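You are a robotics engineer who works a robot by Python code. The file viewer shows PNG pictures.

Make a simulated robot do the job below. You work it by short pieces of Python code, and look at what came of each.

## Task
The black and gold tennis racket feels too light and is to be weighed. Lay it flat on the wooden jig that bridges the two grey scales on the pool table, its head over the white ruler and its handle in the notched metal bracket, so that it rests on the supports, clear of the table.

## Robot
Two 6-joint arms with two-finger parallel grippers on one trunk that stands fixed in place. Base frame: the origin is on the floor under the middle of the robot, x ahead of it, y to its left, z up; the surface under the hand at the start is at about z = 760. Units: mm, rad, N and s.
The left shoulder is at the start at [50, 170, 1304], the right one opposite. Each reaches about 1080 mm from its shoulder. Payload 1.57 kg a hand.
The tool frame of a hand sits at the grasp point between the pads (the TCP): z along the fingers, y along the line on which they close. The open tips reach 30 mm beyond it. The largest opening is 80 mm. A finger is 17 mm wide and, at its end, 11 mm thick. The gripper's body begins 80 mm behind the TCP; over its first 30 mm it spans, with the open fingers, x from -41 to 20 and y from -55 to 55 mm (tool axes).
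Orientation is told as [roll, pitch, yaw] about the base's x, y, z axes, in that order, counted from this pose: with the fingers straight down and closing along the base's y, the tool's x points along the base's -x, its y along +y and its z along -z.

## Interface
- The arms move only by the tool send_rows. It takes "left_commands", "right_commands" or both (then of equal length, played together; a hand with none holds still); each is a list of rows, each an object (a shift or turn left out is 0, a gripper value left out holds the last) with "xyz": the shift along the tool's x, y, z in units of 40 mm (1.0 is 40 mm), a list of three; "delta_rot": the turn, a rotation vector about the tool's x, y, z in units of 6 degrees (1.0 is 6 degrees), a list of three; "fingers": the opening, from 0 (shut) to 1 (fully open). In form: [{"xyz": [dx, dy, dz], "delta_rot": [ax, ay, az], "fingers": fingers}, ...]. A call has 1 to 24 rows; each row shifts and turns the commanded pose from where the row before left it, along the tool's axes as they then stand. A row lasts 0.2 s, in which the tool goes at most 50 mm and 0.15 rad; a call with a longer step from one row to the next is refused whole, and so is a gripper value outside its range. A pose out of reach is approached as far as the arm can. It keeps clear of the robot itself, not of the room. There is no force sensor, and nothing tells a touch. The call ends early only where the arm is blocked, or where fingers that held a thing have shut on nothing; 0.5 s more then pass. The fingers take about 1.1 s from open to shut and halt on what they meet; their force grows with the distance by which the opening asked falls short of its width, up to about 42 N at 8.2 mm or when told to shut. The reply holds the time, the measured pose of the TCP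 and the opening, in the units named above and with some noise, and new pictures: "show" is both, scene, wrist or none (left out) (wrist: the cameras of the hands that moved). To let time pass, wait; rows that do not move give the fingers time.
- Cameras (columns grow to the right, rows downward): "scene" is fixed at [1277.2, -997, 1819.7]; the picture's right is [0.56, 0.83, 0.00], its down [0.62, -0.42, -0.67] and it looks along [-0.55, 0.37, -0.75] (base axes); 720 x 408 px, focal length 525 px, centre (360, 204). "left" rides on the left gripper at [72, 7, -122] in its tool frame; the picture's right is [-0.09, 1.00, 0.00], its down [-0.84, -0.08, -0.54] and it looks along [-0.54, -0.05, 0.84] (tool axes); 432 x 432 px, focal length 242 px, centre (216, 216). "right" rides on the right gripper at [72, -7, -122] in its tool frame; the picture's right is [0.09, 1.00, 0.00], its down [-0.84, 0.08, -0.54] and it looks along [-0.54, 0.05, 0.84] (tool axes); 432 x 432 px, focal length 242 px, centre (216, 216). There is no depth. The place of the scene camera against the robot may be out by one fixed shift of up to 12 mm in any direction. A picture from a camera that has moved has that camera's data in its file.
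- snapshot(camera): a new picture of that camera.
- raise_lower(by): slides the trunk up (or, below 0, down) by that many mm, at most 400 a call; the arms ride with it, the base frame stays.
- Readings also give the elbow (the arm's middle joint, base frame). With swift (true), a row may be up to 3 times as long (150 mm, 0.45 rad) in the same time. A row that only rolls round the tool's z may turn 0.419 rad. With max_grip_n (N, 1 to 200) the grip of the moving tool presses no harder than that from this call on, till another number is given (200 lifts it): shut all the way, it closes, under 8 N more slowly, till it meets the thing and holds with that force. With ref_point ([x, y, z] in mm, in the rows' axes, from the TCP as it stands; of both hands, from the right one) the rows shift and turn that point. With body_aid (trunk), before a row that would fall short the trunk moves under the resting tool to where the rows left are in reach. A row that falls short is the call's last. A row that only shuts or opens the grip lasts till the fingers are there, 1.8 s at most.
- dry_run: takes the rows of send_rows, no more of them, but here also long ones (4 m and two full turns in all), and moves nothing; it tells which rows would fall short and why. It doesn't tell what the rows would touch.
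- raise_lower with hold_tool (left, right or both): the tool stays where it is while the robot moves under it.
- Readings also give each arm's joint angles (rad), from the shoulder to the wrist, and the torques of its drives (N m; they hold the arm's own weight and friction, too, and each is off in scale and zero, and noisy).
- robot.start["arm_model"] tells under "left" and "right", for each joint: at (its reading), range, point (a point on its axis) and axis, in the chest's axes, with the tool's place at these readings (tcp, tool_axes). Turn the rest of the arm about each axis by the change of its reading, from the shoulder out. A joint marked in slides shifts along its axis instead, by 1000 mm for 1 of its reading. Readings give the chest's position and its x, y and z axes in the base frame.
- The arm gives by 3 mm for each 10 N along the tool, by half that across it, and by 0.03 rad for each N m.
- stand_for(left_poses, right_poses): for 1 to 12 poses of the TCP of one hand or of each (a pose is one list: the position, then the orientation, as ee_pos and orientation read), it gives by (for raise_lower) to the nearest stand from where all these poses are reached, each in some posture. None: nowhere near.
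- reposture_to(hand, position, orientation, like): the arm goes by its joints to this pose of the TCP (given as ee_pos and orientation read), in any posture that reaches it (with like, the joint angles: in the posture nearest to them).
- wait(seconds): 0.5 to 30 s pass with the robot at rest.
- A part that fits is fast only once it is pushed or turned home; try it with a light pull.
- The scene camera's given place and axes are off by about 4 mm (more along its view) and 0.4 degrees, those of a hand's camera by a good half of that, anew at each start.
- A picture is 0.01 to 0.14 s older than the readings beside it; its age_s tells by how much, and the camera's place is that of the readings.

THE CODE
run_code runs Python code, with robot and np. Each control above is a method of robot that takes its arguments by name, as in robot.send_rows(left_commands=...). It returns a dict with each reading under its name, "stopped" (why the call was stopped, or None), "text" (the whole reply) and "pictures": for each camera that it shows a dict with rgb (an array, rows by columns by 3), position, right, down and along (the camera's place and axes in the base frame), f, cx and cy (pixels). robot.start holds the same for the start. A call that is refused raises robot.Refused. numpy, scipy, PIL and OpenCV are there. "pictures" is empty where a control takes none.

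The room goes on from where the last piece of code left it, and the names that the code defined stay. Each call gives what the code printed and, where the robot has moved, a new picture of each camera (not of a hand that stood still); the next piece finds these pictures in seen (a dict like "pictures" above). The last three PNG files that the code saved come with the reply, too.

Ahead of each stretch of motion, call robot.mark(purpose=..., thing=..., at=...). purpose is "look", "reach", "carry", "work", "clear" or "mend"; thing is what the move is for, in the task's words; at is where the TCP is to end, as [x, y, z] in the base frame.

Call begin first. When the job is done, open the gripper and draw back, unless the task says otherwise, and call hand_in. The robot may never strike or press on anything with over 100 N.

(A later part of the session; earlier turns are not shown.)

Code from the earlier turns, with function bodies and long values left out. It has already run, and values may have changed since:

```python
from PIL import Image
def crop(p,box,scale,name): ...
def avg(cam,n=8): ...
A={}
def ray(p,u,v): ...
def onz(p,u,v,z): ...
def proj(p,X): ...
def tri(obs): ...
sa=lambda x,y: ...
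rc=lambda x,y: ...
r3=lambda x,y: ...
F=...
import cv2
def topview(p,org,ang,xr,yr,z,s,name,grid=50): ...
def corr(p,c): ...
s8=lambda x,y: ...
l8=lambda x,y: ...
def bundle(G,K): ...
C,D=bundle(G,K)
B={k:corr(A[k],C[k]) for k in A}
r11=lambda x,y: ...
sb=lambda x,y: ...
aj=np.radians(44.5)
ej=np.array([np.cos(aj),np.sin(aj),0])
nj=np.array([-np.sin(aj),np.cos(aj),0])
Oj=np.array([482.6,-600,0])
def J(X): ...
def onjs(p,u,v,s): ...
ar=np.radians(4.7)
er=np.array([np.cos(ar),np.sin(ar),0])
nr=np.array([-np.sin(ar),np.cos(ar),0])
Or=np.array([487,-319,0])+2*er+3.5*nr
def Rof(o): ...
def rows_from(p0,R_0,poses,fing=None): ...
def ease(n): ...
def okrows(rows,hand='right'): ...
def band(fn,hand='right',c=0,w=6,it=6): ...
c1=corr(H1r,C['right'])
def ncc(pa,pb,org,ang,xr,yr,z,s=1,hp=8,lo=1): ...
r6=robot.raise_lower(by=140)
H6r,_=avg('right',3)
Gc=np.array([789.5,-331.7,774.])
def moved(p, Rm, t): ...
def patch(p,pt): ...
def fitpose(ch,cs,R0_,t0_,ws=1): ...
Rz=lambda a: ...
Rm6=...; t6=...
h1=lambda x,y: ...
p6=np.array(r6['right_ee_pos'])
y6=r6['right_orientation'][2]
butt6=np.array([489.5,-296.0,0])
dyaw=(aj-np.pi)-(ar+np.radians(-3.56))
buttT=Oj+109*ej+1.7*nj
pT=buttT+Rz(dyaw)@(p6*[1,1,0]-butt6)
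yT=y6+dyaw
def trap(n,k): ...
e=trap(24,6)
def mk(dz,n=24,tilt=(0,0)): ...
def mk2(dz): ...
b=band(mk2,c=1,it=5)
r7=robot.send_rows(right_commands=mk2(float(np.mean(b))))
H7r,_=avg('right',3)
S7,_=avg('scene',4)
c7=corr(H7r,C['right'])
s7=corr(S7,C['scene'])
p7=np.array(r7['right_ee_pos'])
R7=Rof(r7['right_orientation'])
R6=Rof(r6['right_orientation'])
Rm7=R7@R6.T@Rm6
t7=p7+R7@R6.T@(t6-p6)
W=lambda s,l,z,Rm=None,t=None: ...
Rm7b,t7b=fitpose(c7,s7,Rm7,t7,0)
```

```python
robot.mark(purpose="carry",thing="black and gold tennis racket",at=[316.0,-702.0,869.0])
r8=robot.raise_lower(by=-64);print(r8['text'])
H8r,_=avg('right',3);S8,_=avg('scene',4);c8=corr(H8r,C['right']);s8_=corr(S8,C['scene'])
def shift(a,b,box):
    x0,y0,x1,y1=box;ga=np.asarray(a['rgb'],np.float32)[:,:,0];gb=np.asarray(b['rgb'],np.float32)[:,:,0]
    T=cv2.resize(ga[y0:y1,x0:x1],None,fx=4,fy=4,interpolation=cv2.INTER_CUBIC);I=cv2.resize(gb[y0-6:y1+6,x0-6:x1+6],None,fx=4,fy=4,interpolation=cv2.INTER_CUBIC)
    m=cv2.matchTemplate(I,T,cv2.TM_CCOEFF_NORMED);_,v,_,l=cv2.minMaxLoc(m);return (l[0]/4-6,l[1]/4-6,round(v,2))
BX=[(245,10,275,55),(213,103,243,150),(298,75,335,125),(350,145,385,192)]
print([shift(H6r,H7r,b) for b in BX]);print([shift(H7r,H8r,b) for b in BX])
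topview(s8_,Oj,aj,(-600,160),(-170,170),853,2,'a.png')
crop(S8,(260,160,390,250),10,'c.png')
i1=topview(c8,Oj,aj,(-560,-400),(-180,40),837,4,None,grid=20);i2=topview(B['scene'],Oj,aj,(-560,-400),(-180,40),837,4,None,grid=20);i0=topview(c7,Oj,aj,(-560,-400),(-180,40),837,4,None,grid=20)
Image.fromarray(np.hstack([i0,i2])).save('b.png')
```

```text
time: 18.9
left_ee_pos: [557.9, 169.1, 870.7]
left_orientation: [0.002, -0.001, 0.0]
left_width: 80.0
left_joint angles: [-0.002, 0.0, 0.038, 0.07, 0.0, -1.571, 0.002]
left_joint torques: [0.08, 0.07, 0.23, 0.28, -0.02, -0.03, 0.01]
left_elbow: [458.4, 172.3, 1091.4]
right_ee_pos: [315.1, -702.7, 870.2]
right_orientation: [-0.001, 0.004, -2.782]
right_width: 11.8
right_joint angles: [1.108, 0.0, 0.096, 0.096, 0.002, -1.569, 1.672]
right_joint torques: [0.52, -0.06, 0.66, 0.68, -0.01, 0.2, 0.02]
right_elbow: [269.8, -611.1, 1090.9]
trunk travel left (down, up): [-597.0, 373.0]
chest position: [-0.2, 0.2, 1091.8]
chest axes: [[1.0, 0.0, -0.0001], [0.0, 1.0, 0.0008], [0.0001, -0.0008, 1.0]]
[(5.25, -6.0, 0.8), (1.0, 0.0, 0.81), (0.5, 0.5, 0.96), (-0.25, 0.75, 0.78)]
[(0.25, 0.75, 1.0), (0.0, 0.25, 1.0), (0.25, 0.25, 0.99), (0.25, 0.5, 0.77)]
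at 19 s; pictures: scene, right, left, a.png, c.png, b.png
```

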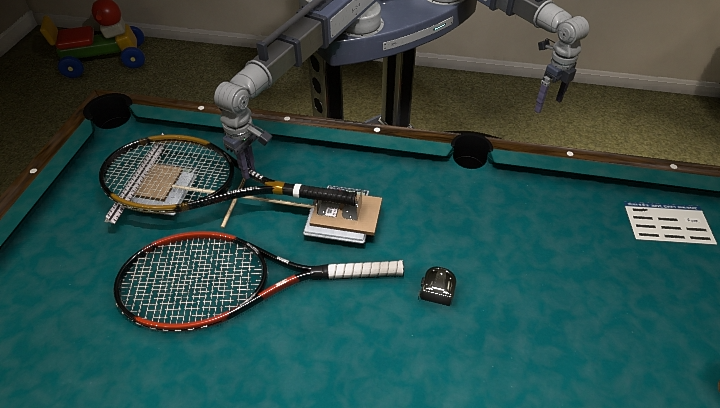

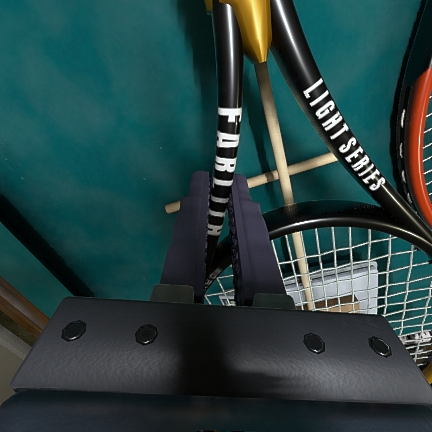

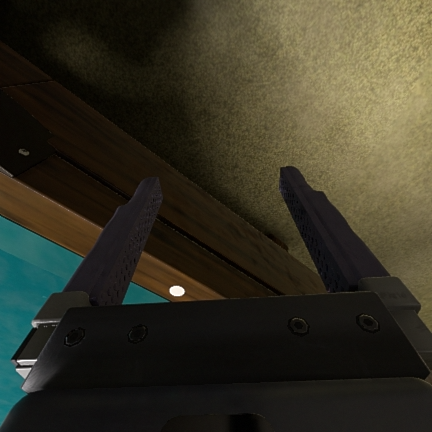

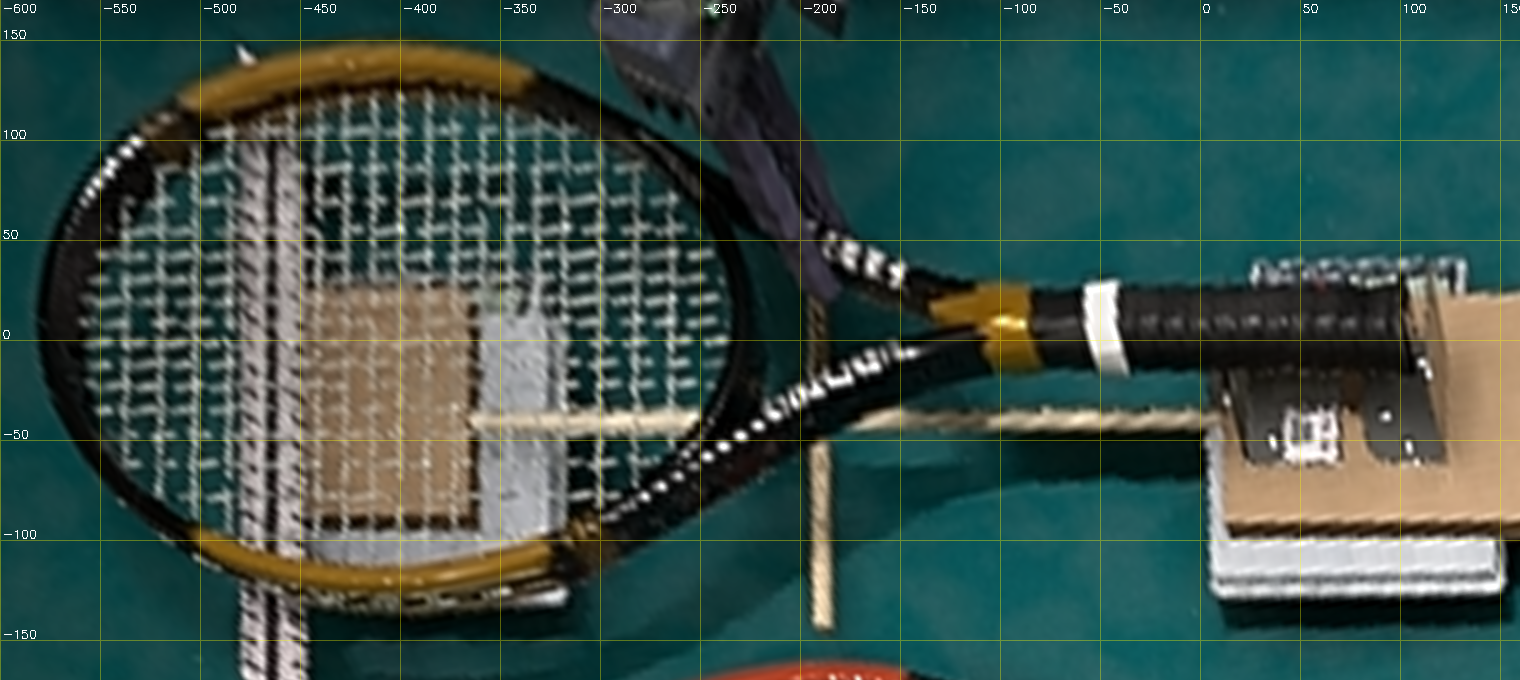

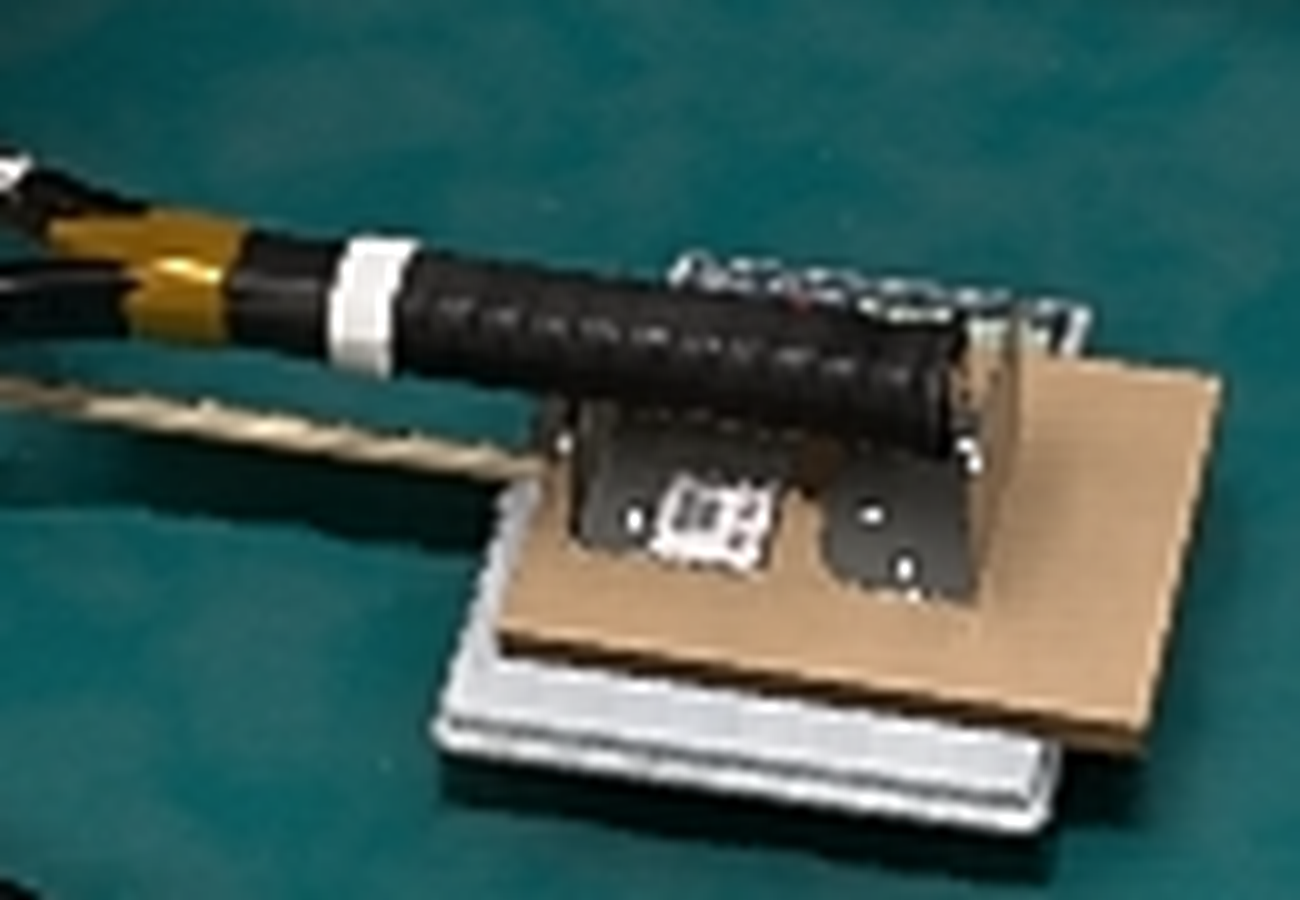

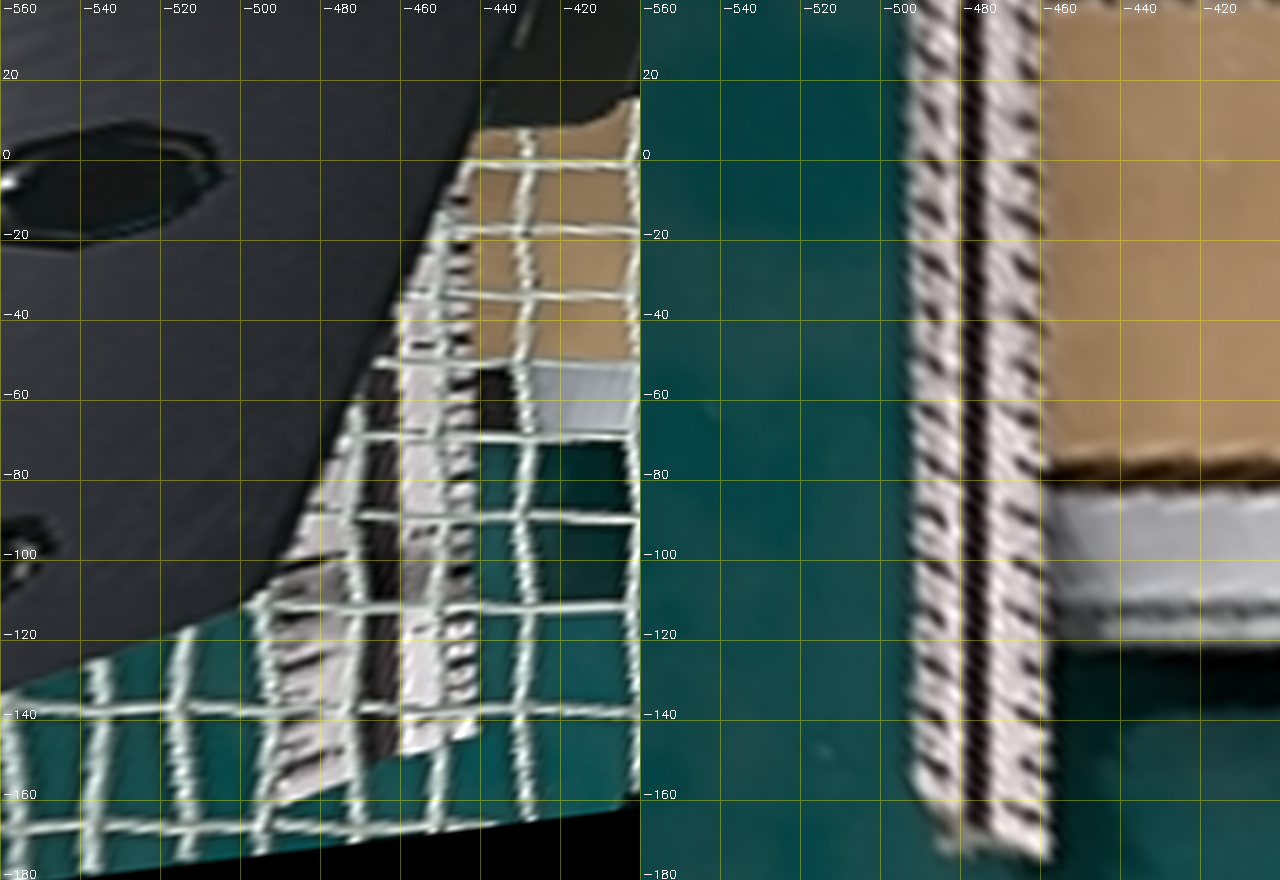

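```python
r9=robot.raise_lower(by=-3);print(r9['right_ee_pos'],r9['right_orientation'],r9['right_joint torques'],r9['stopped'])
H9r,_=avg('right',3);print([shift(H8r,H9r,b) for b in BX])
robot.mark(purpose="clear",thing="black and gold tennis racket",at=[315.0,-702.5,1017.0])
r10=robot.send_rows(right_commands=[{'fingers':0.38}]);print(r10['text'])
H10r,_=avg('right',3);print([shift(H9r,H10r,b) for b in BX])
S10,_=avg('scene',4);s10=corr(S10,C['scene'])
topview(s10,Oj,aj,(-600,160),(-170,170),852,2,'a.png')
crop(S10,(260,160,390,250),10,'c.png')
```

```text
[314.6, -702.3, 869.8] [0.015, 0.007, -2.783] [-0.65, -0.05, -1.33, -1.49, 0.41, -0.52, -0.03] None
[(0.0, -0.5, 1.0), (0.0, 0.0, 1.0), (0.0, 0.0, 1.0), (0.0, 0.0, 1.0)]
time: 20.5
left_ee_pos: [557.4, 168.3, 868.2]
left_orientation: [0.002, -0.001, 0.0]
left_width: 80.0
left_joint angles: [-0.002, 0.0, 0.038, 0.07, 0.0, -1.571, 0.002]
left_joint torques: [0.16, 0.06, -0.24, -0.22, 0.03, -0.01, -0.02]
left_elbow: [458.9, 169.1, 1085.5]
right_ee_pos: [315.0, -702.9, 867.5]
right_orientation: [0.0, 0.006, -2.782]
right_width: 30.9
right_joint angles: [1.11, 0.0, 0.098, 0.098, 0.007, -1.569, 1.672]
right_joint torques: [-0.4, -0.07, -0.1, -0.12, -0.08, -0.08, 0.05]
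right_elbow: [271.3, -612.9, 1089.1]
right joints allow a turn about the tool's z of: [1.222, -4.538]
trunk travel left (down, up): [-594.0, 376.0]
chest position: [-0.5, -0.6, 1088.1]
chest axes: [[1.0, 0.0001, 0.0], [-0.0001, 1.0, 0.0007], [0.0, -0.0007, 1.0]]
[(-0.25, 0.0, 1.0), (-1.0, 1.75, 0.98), (1.0, 1.25, 0.98), (1.75, 2.5, 0.98)]
at 21 s; pictures: scene, right, left, a.png, c.png
```

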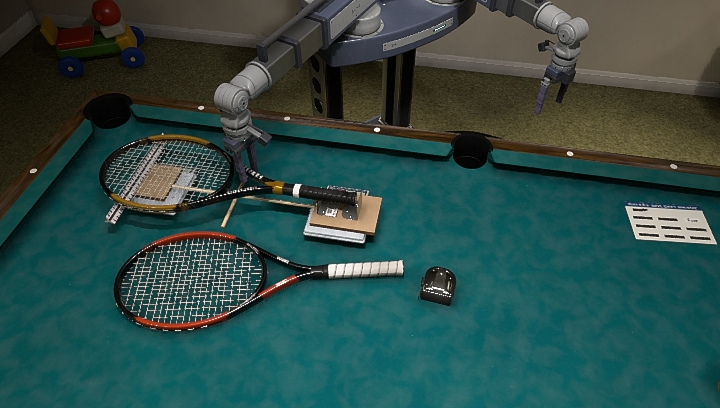

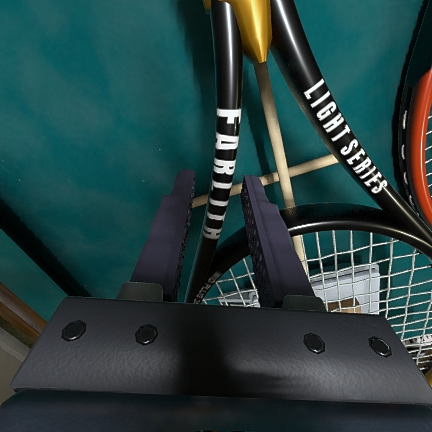

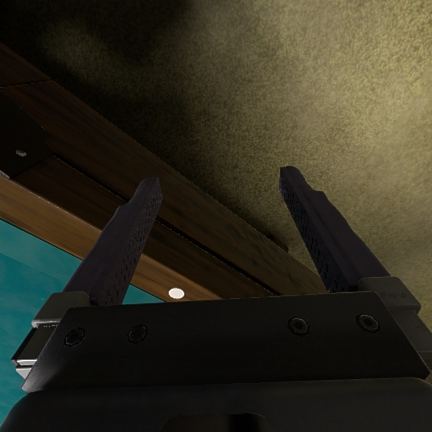

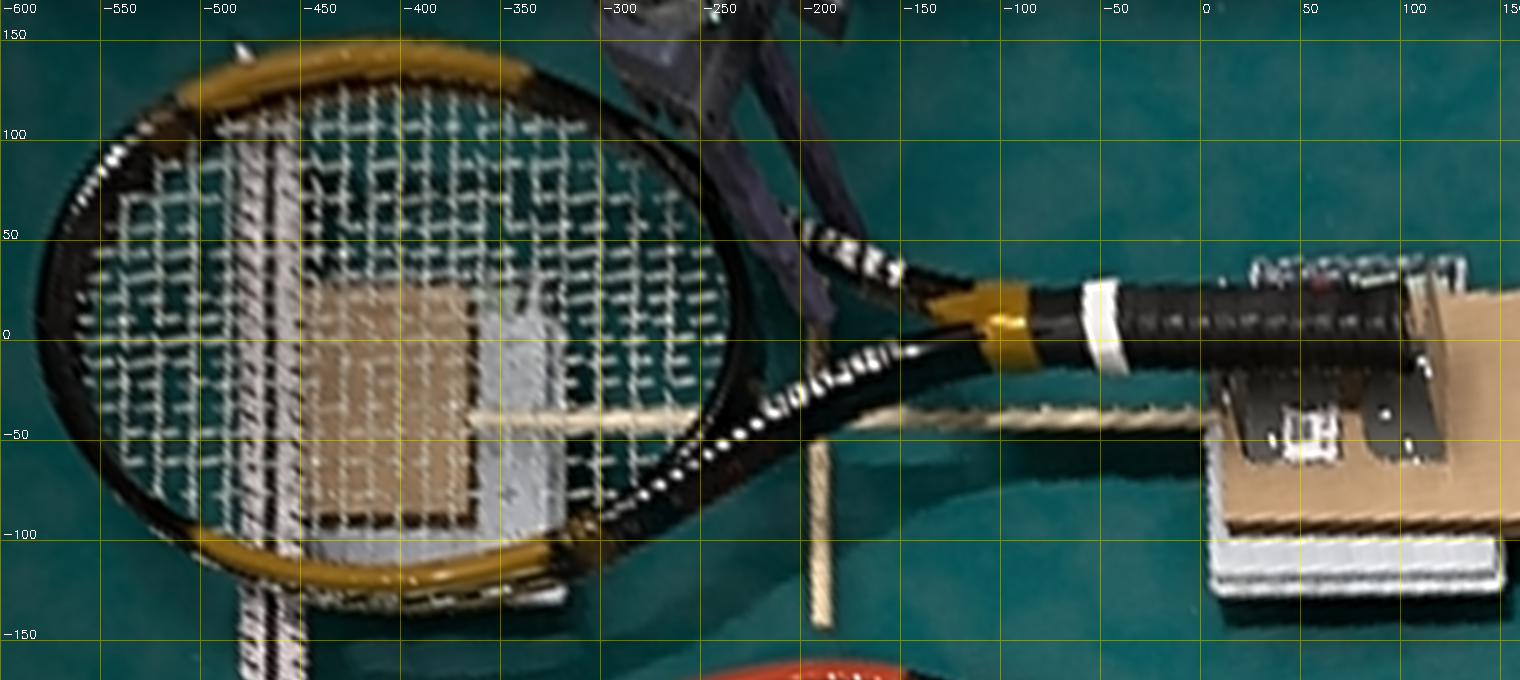

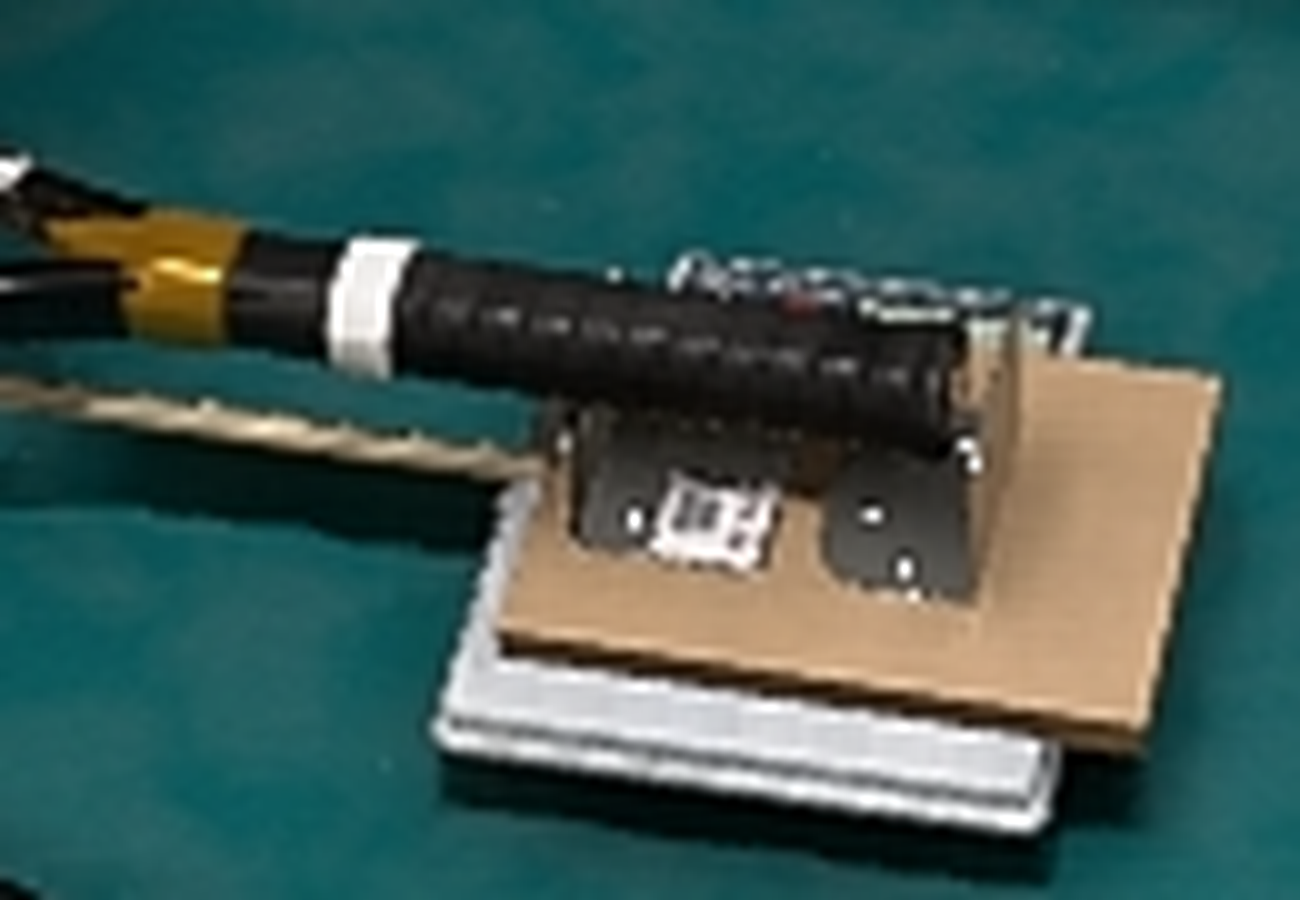

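```python
robot.mark(purpose="clear",thing="black and gold tennis racket",at=[315.0,-702.5,1082.0])
r11_=robot.raise_lower(by=215);print(r11_['text'])
H11r,_=avg('right',4);S11,_=avg('scene',5);c11=corr(H11r,C['right']);s11=corr(S11,C['scene'])
topview(c11,Oj,aj,(-600,60),(-190,190),851,2,'a.png')
crop(S11,(80,110,420,270),4,'b.png')
d=np.abs(S11['rgb']-A['scene']['rgb']).max(2);Image.fromarray((d*3).clip(0,255).astype(np.uint8)).resize((1440,816)).save('c.png')
```

```text
time: 23.5
left_ee_pos: [557.4, 168.7, 1082.6]
left_orientation: [0.002, -0.001, 0.0]
left_width: 80.0
left_joint angles: [-0.002, 0.0, 0.038, 0.07, 0.0, -1.571, 0.002]
left_joint torques: [0.3, 0.06, 0.21, 0.23, -0.01, -0.02, -0.03]
left_elbow: [458.0, 169.7, 1302.4]
right_ee_pos: [316.0, -703.1, 1081.7]
right_orientation: [0.0, 0.006, -2.782]
right_width: 30.9
right_joint angles: [1.11, 0.0, 0.098, 0.098, 0.005, -1.571, 1.672]
right_joint torques: [0.45, -0.03, 0.15, 0.07, 0.01, -0.01, -0.03]
right_elbow: [269.4, -614.7, 1300.8]
trunk travel left (down, up): [-809.0, 161.0]
chest position: [-0.6, -1.1, 1303.6]
chest axes: [[1.0, 0.0, -0.0001], [0.0, 1.0, 0.0008], [0.0001, -0.0008, 1.0]]
at 24 s; pictures: scene, right, left, a.png, b.png, c.png
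```

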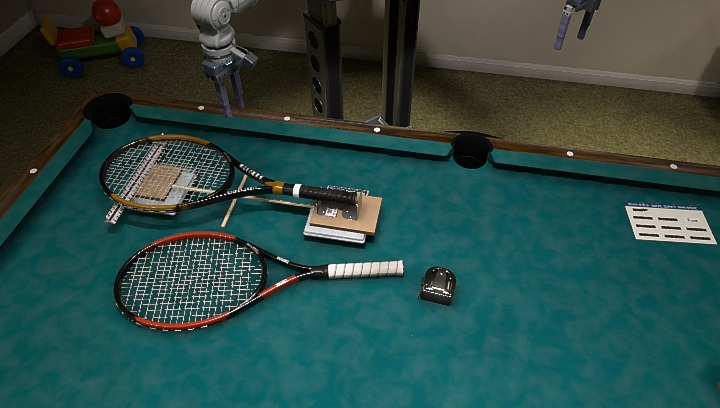

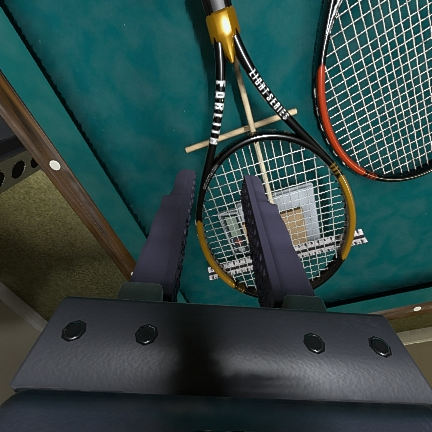

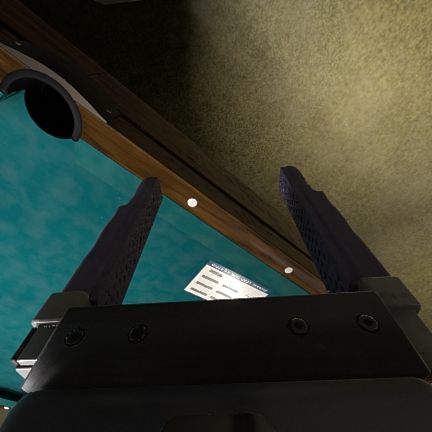

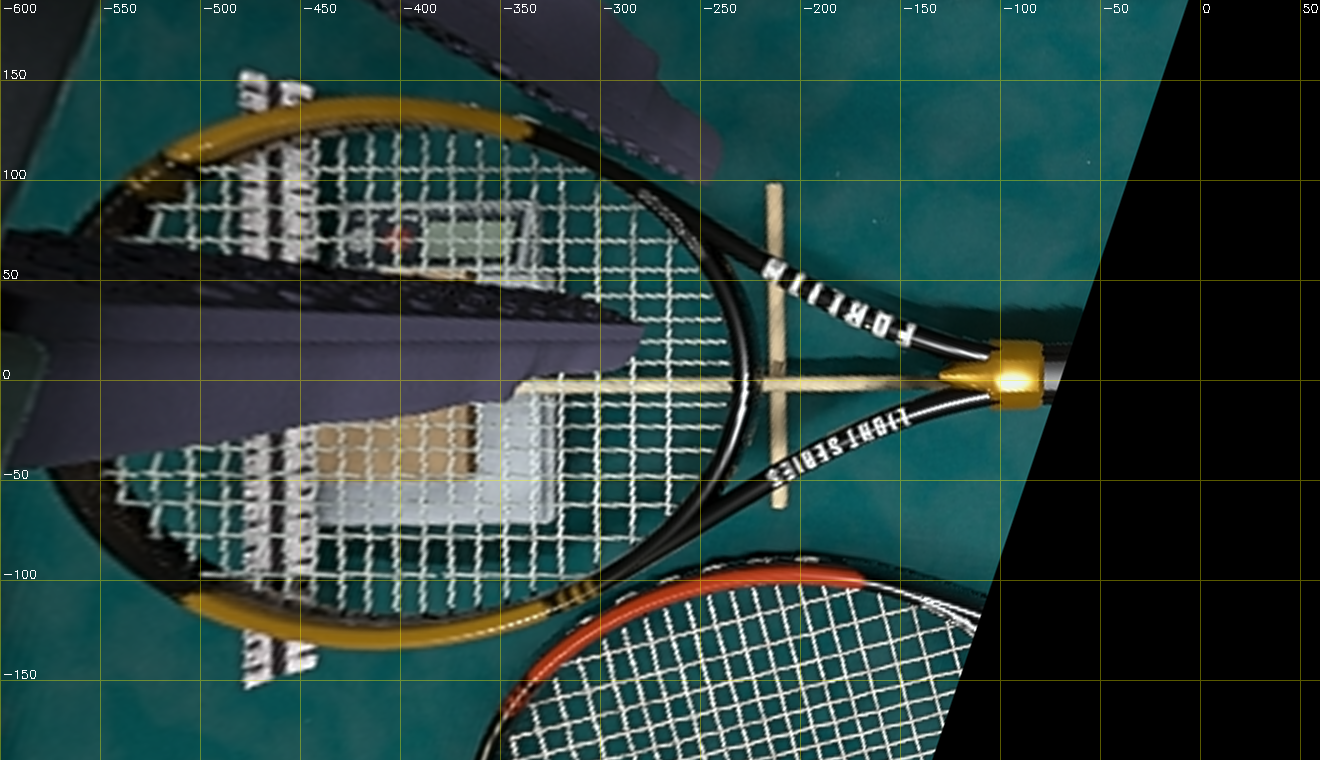

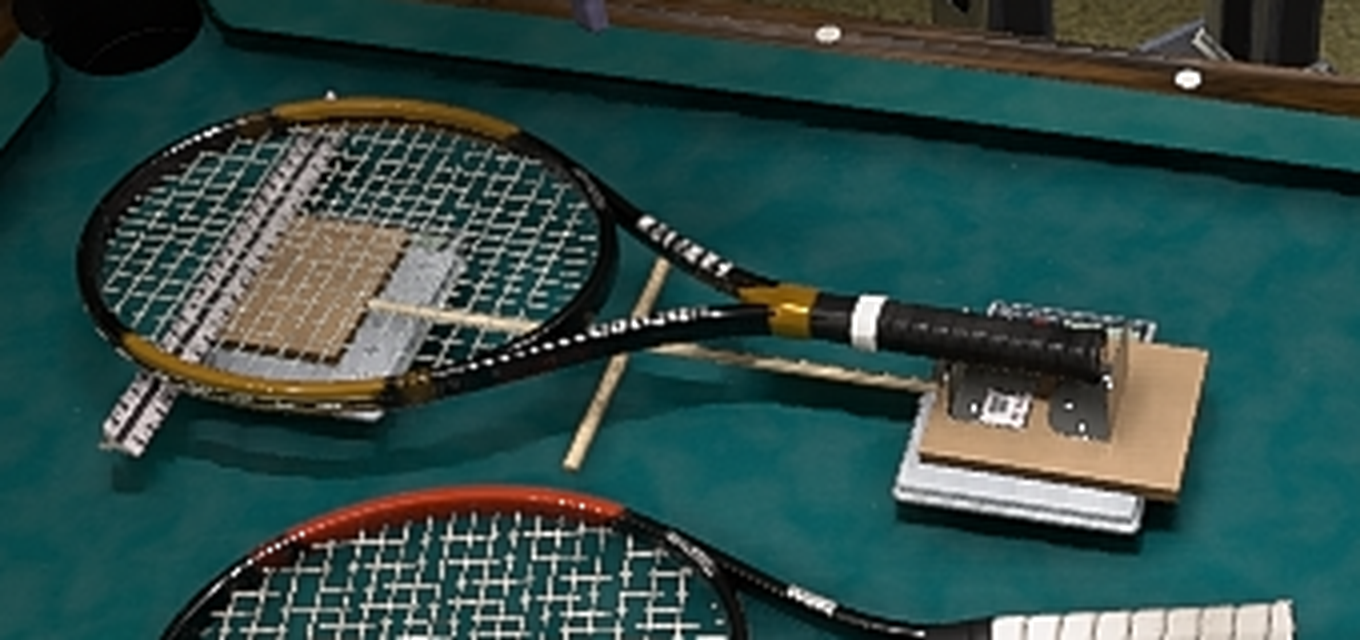

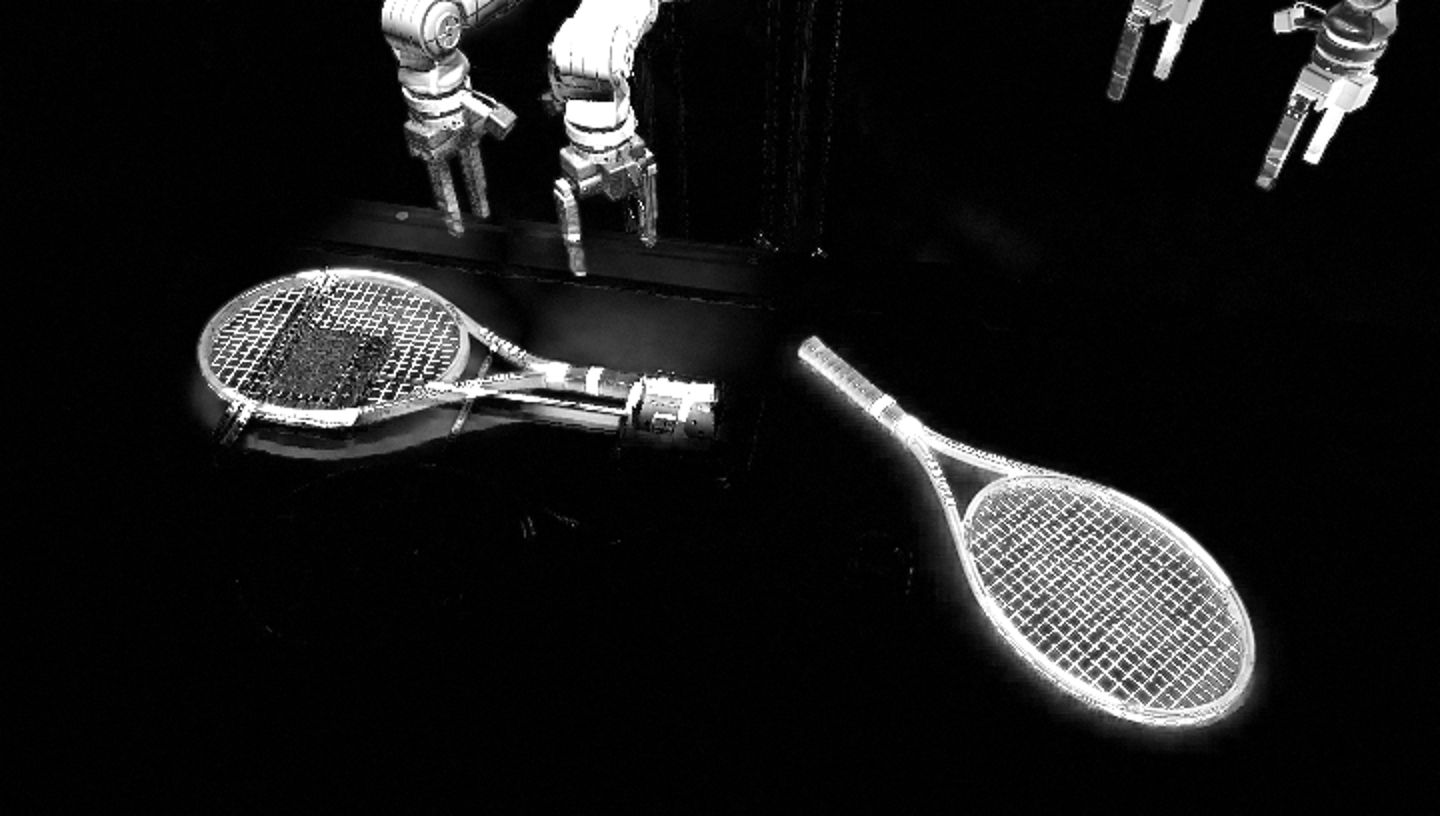

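Request:
hand_in()

```text
Handed in.
```

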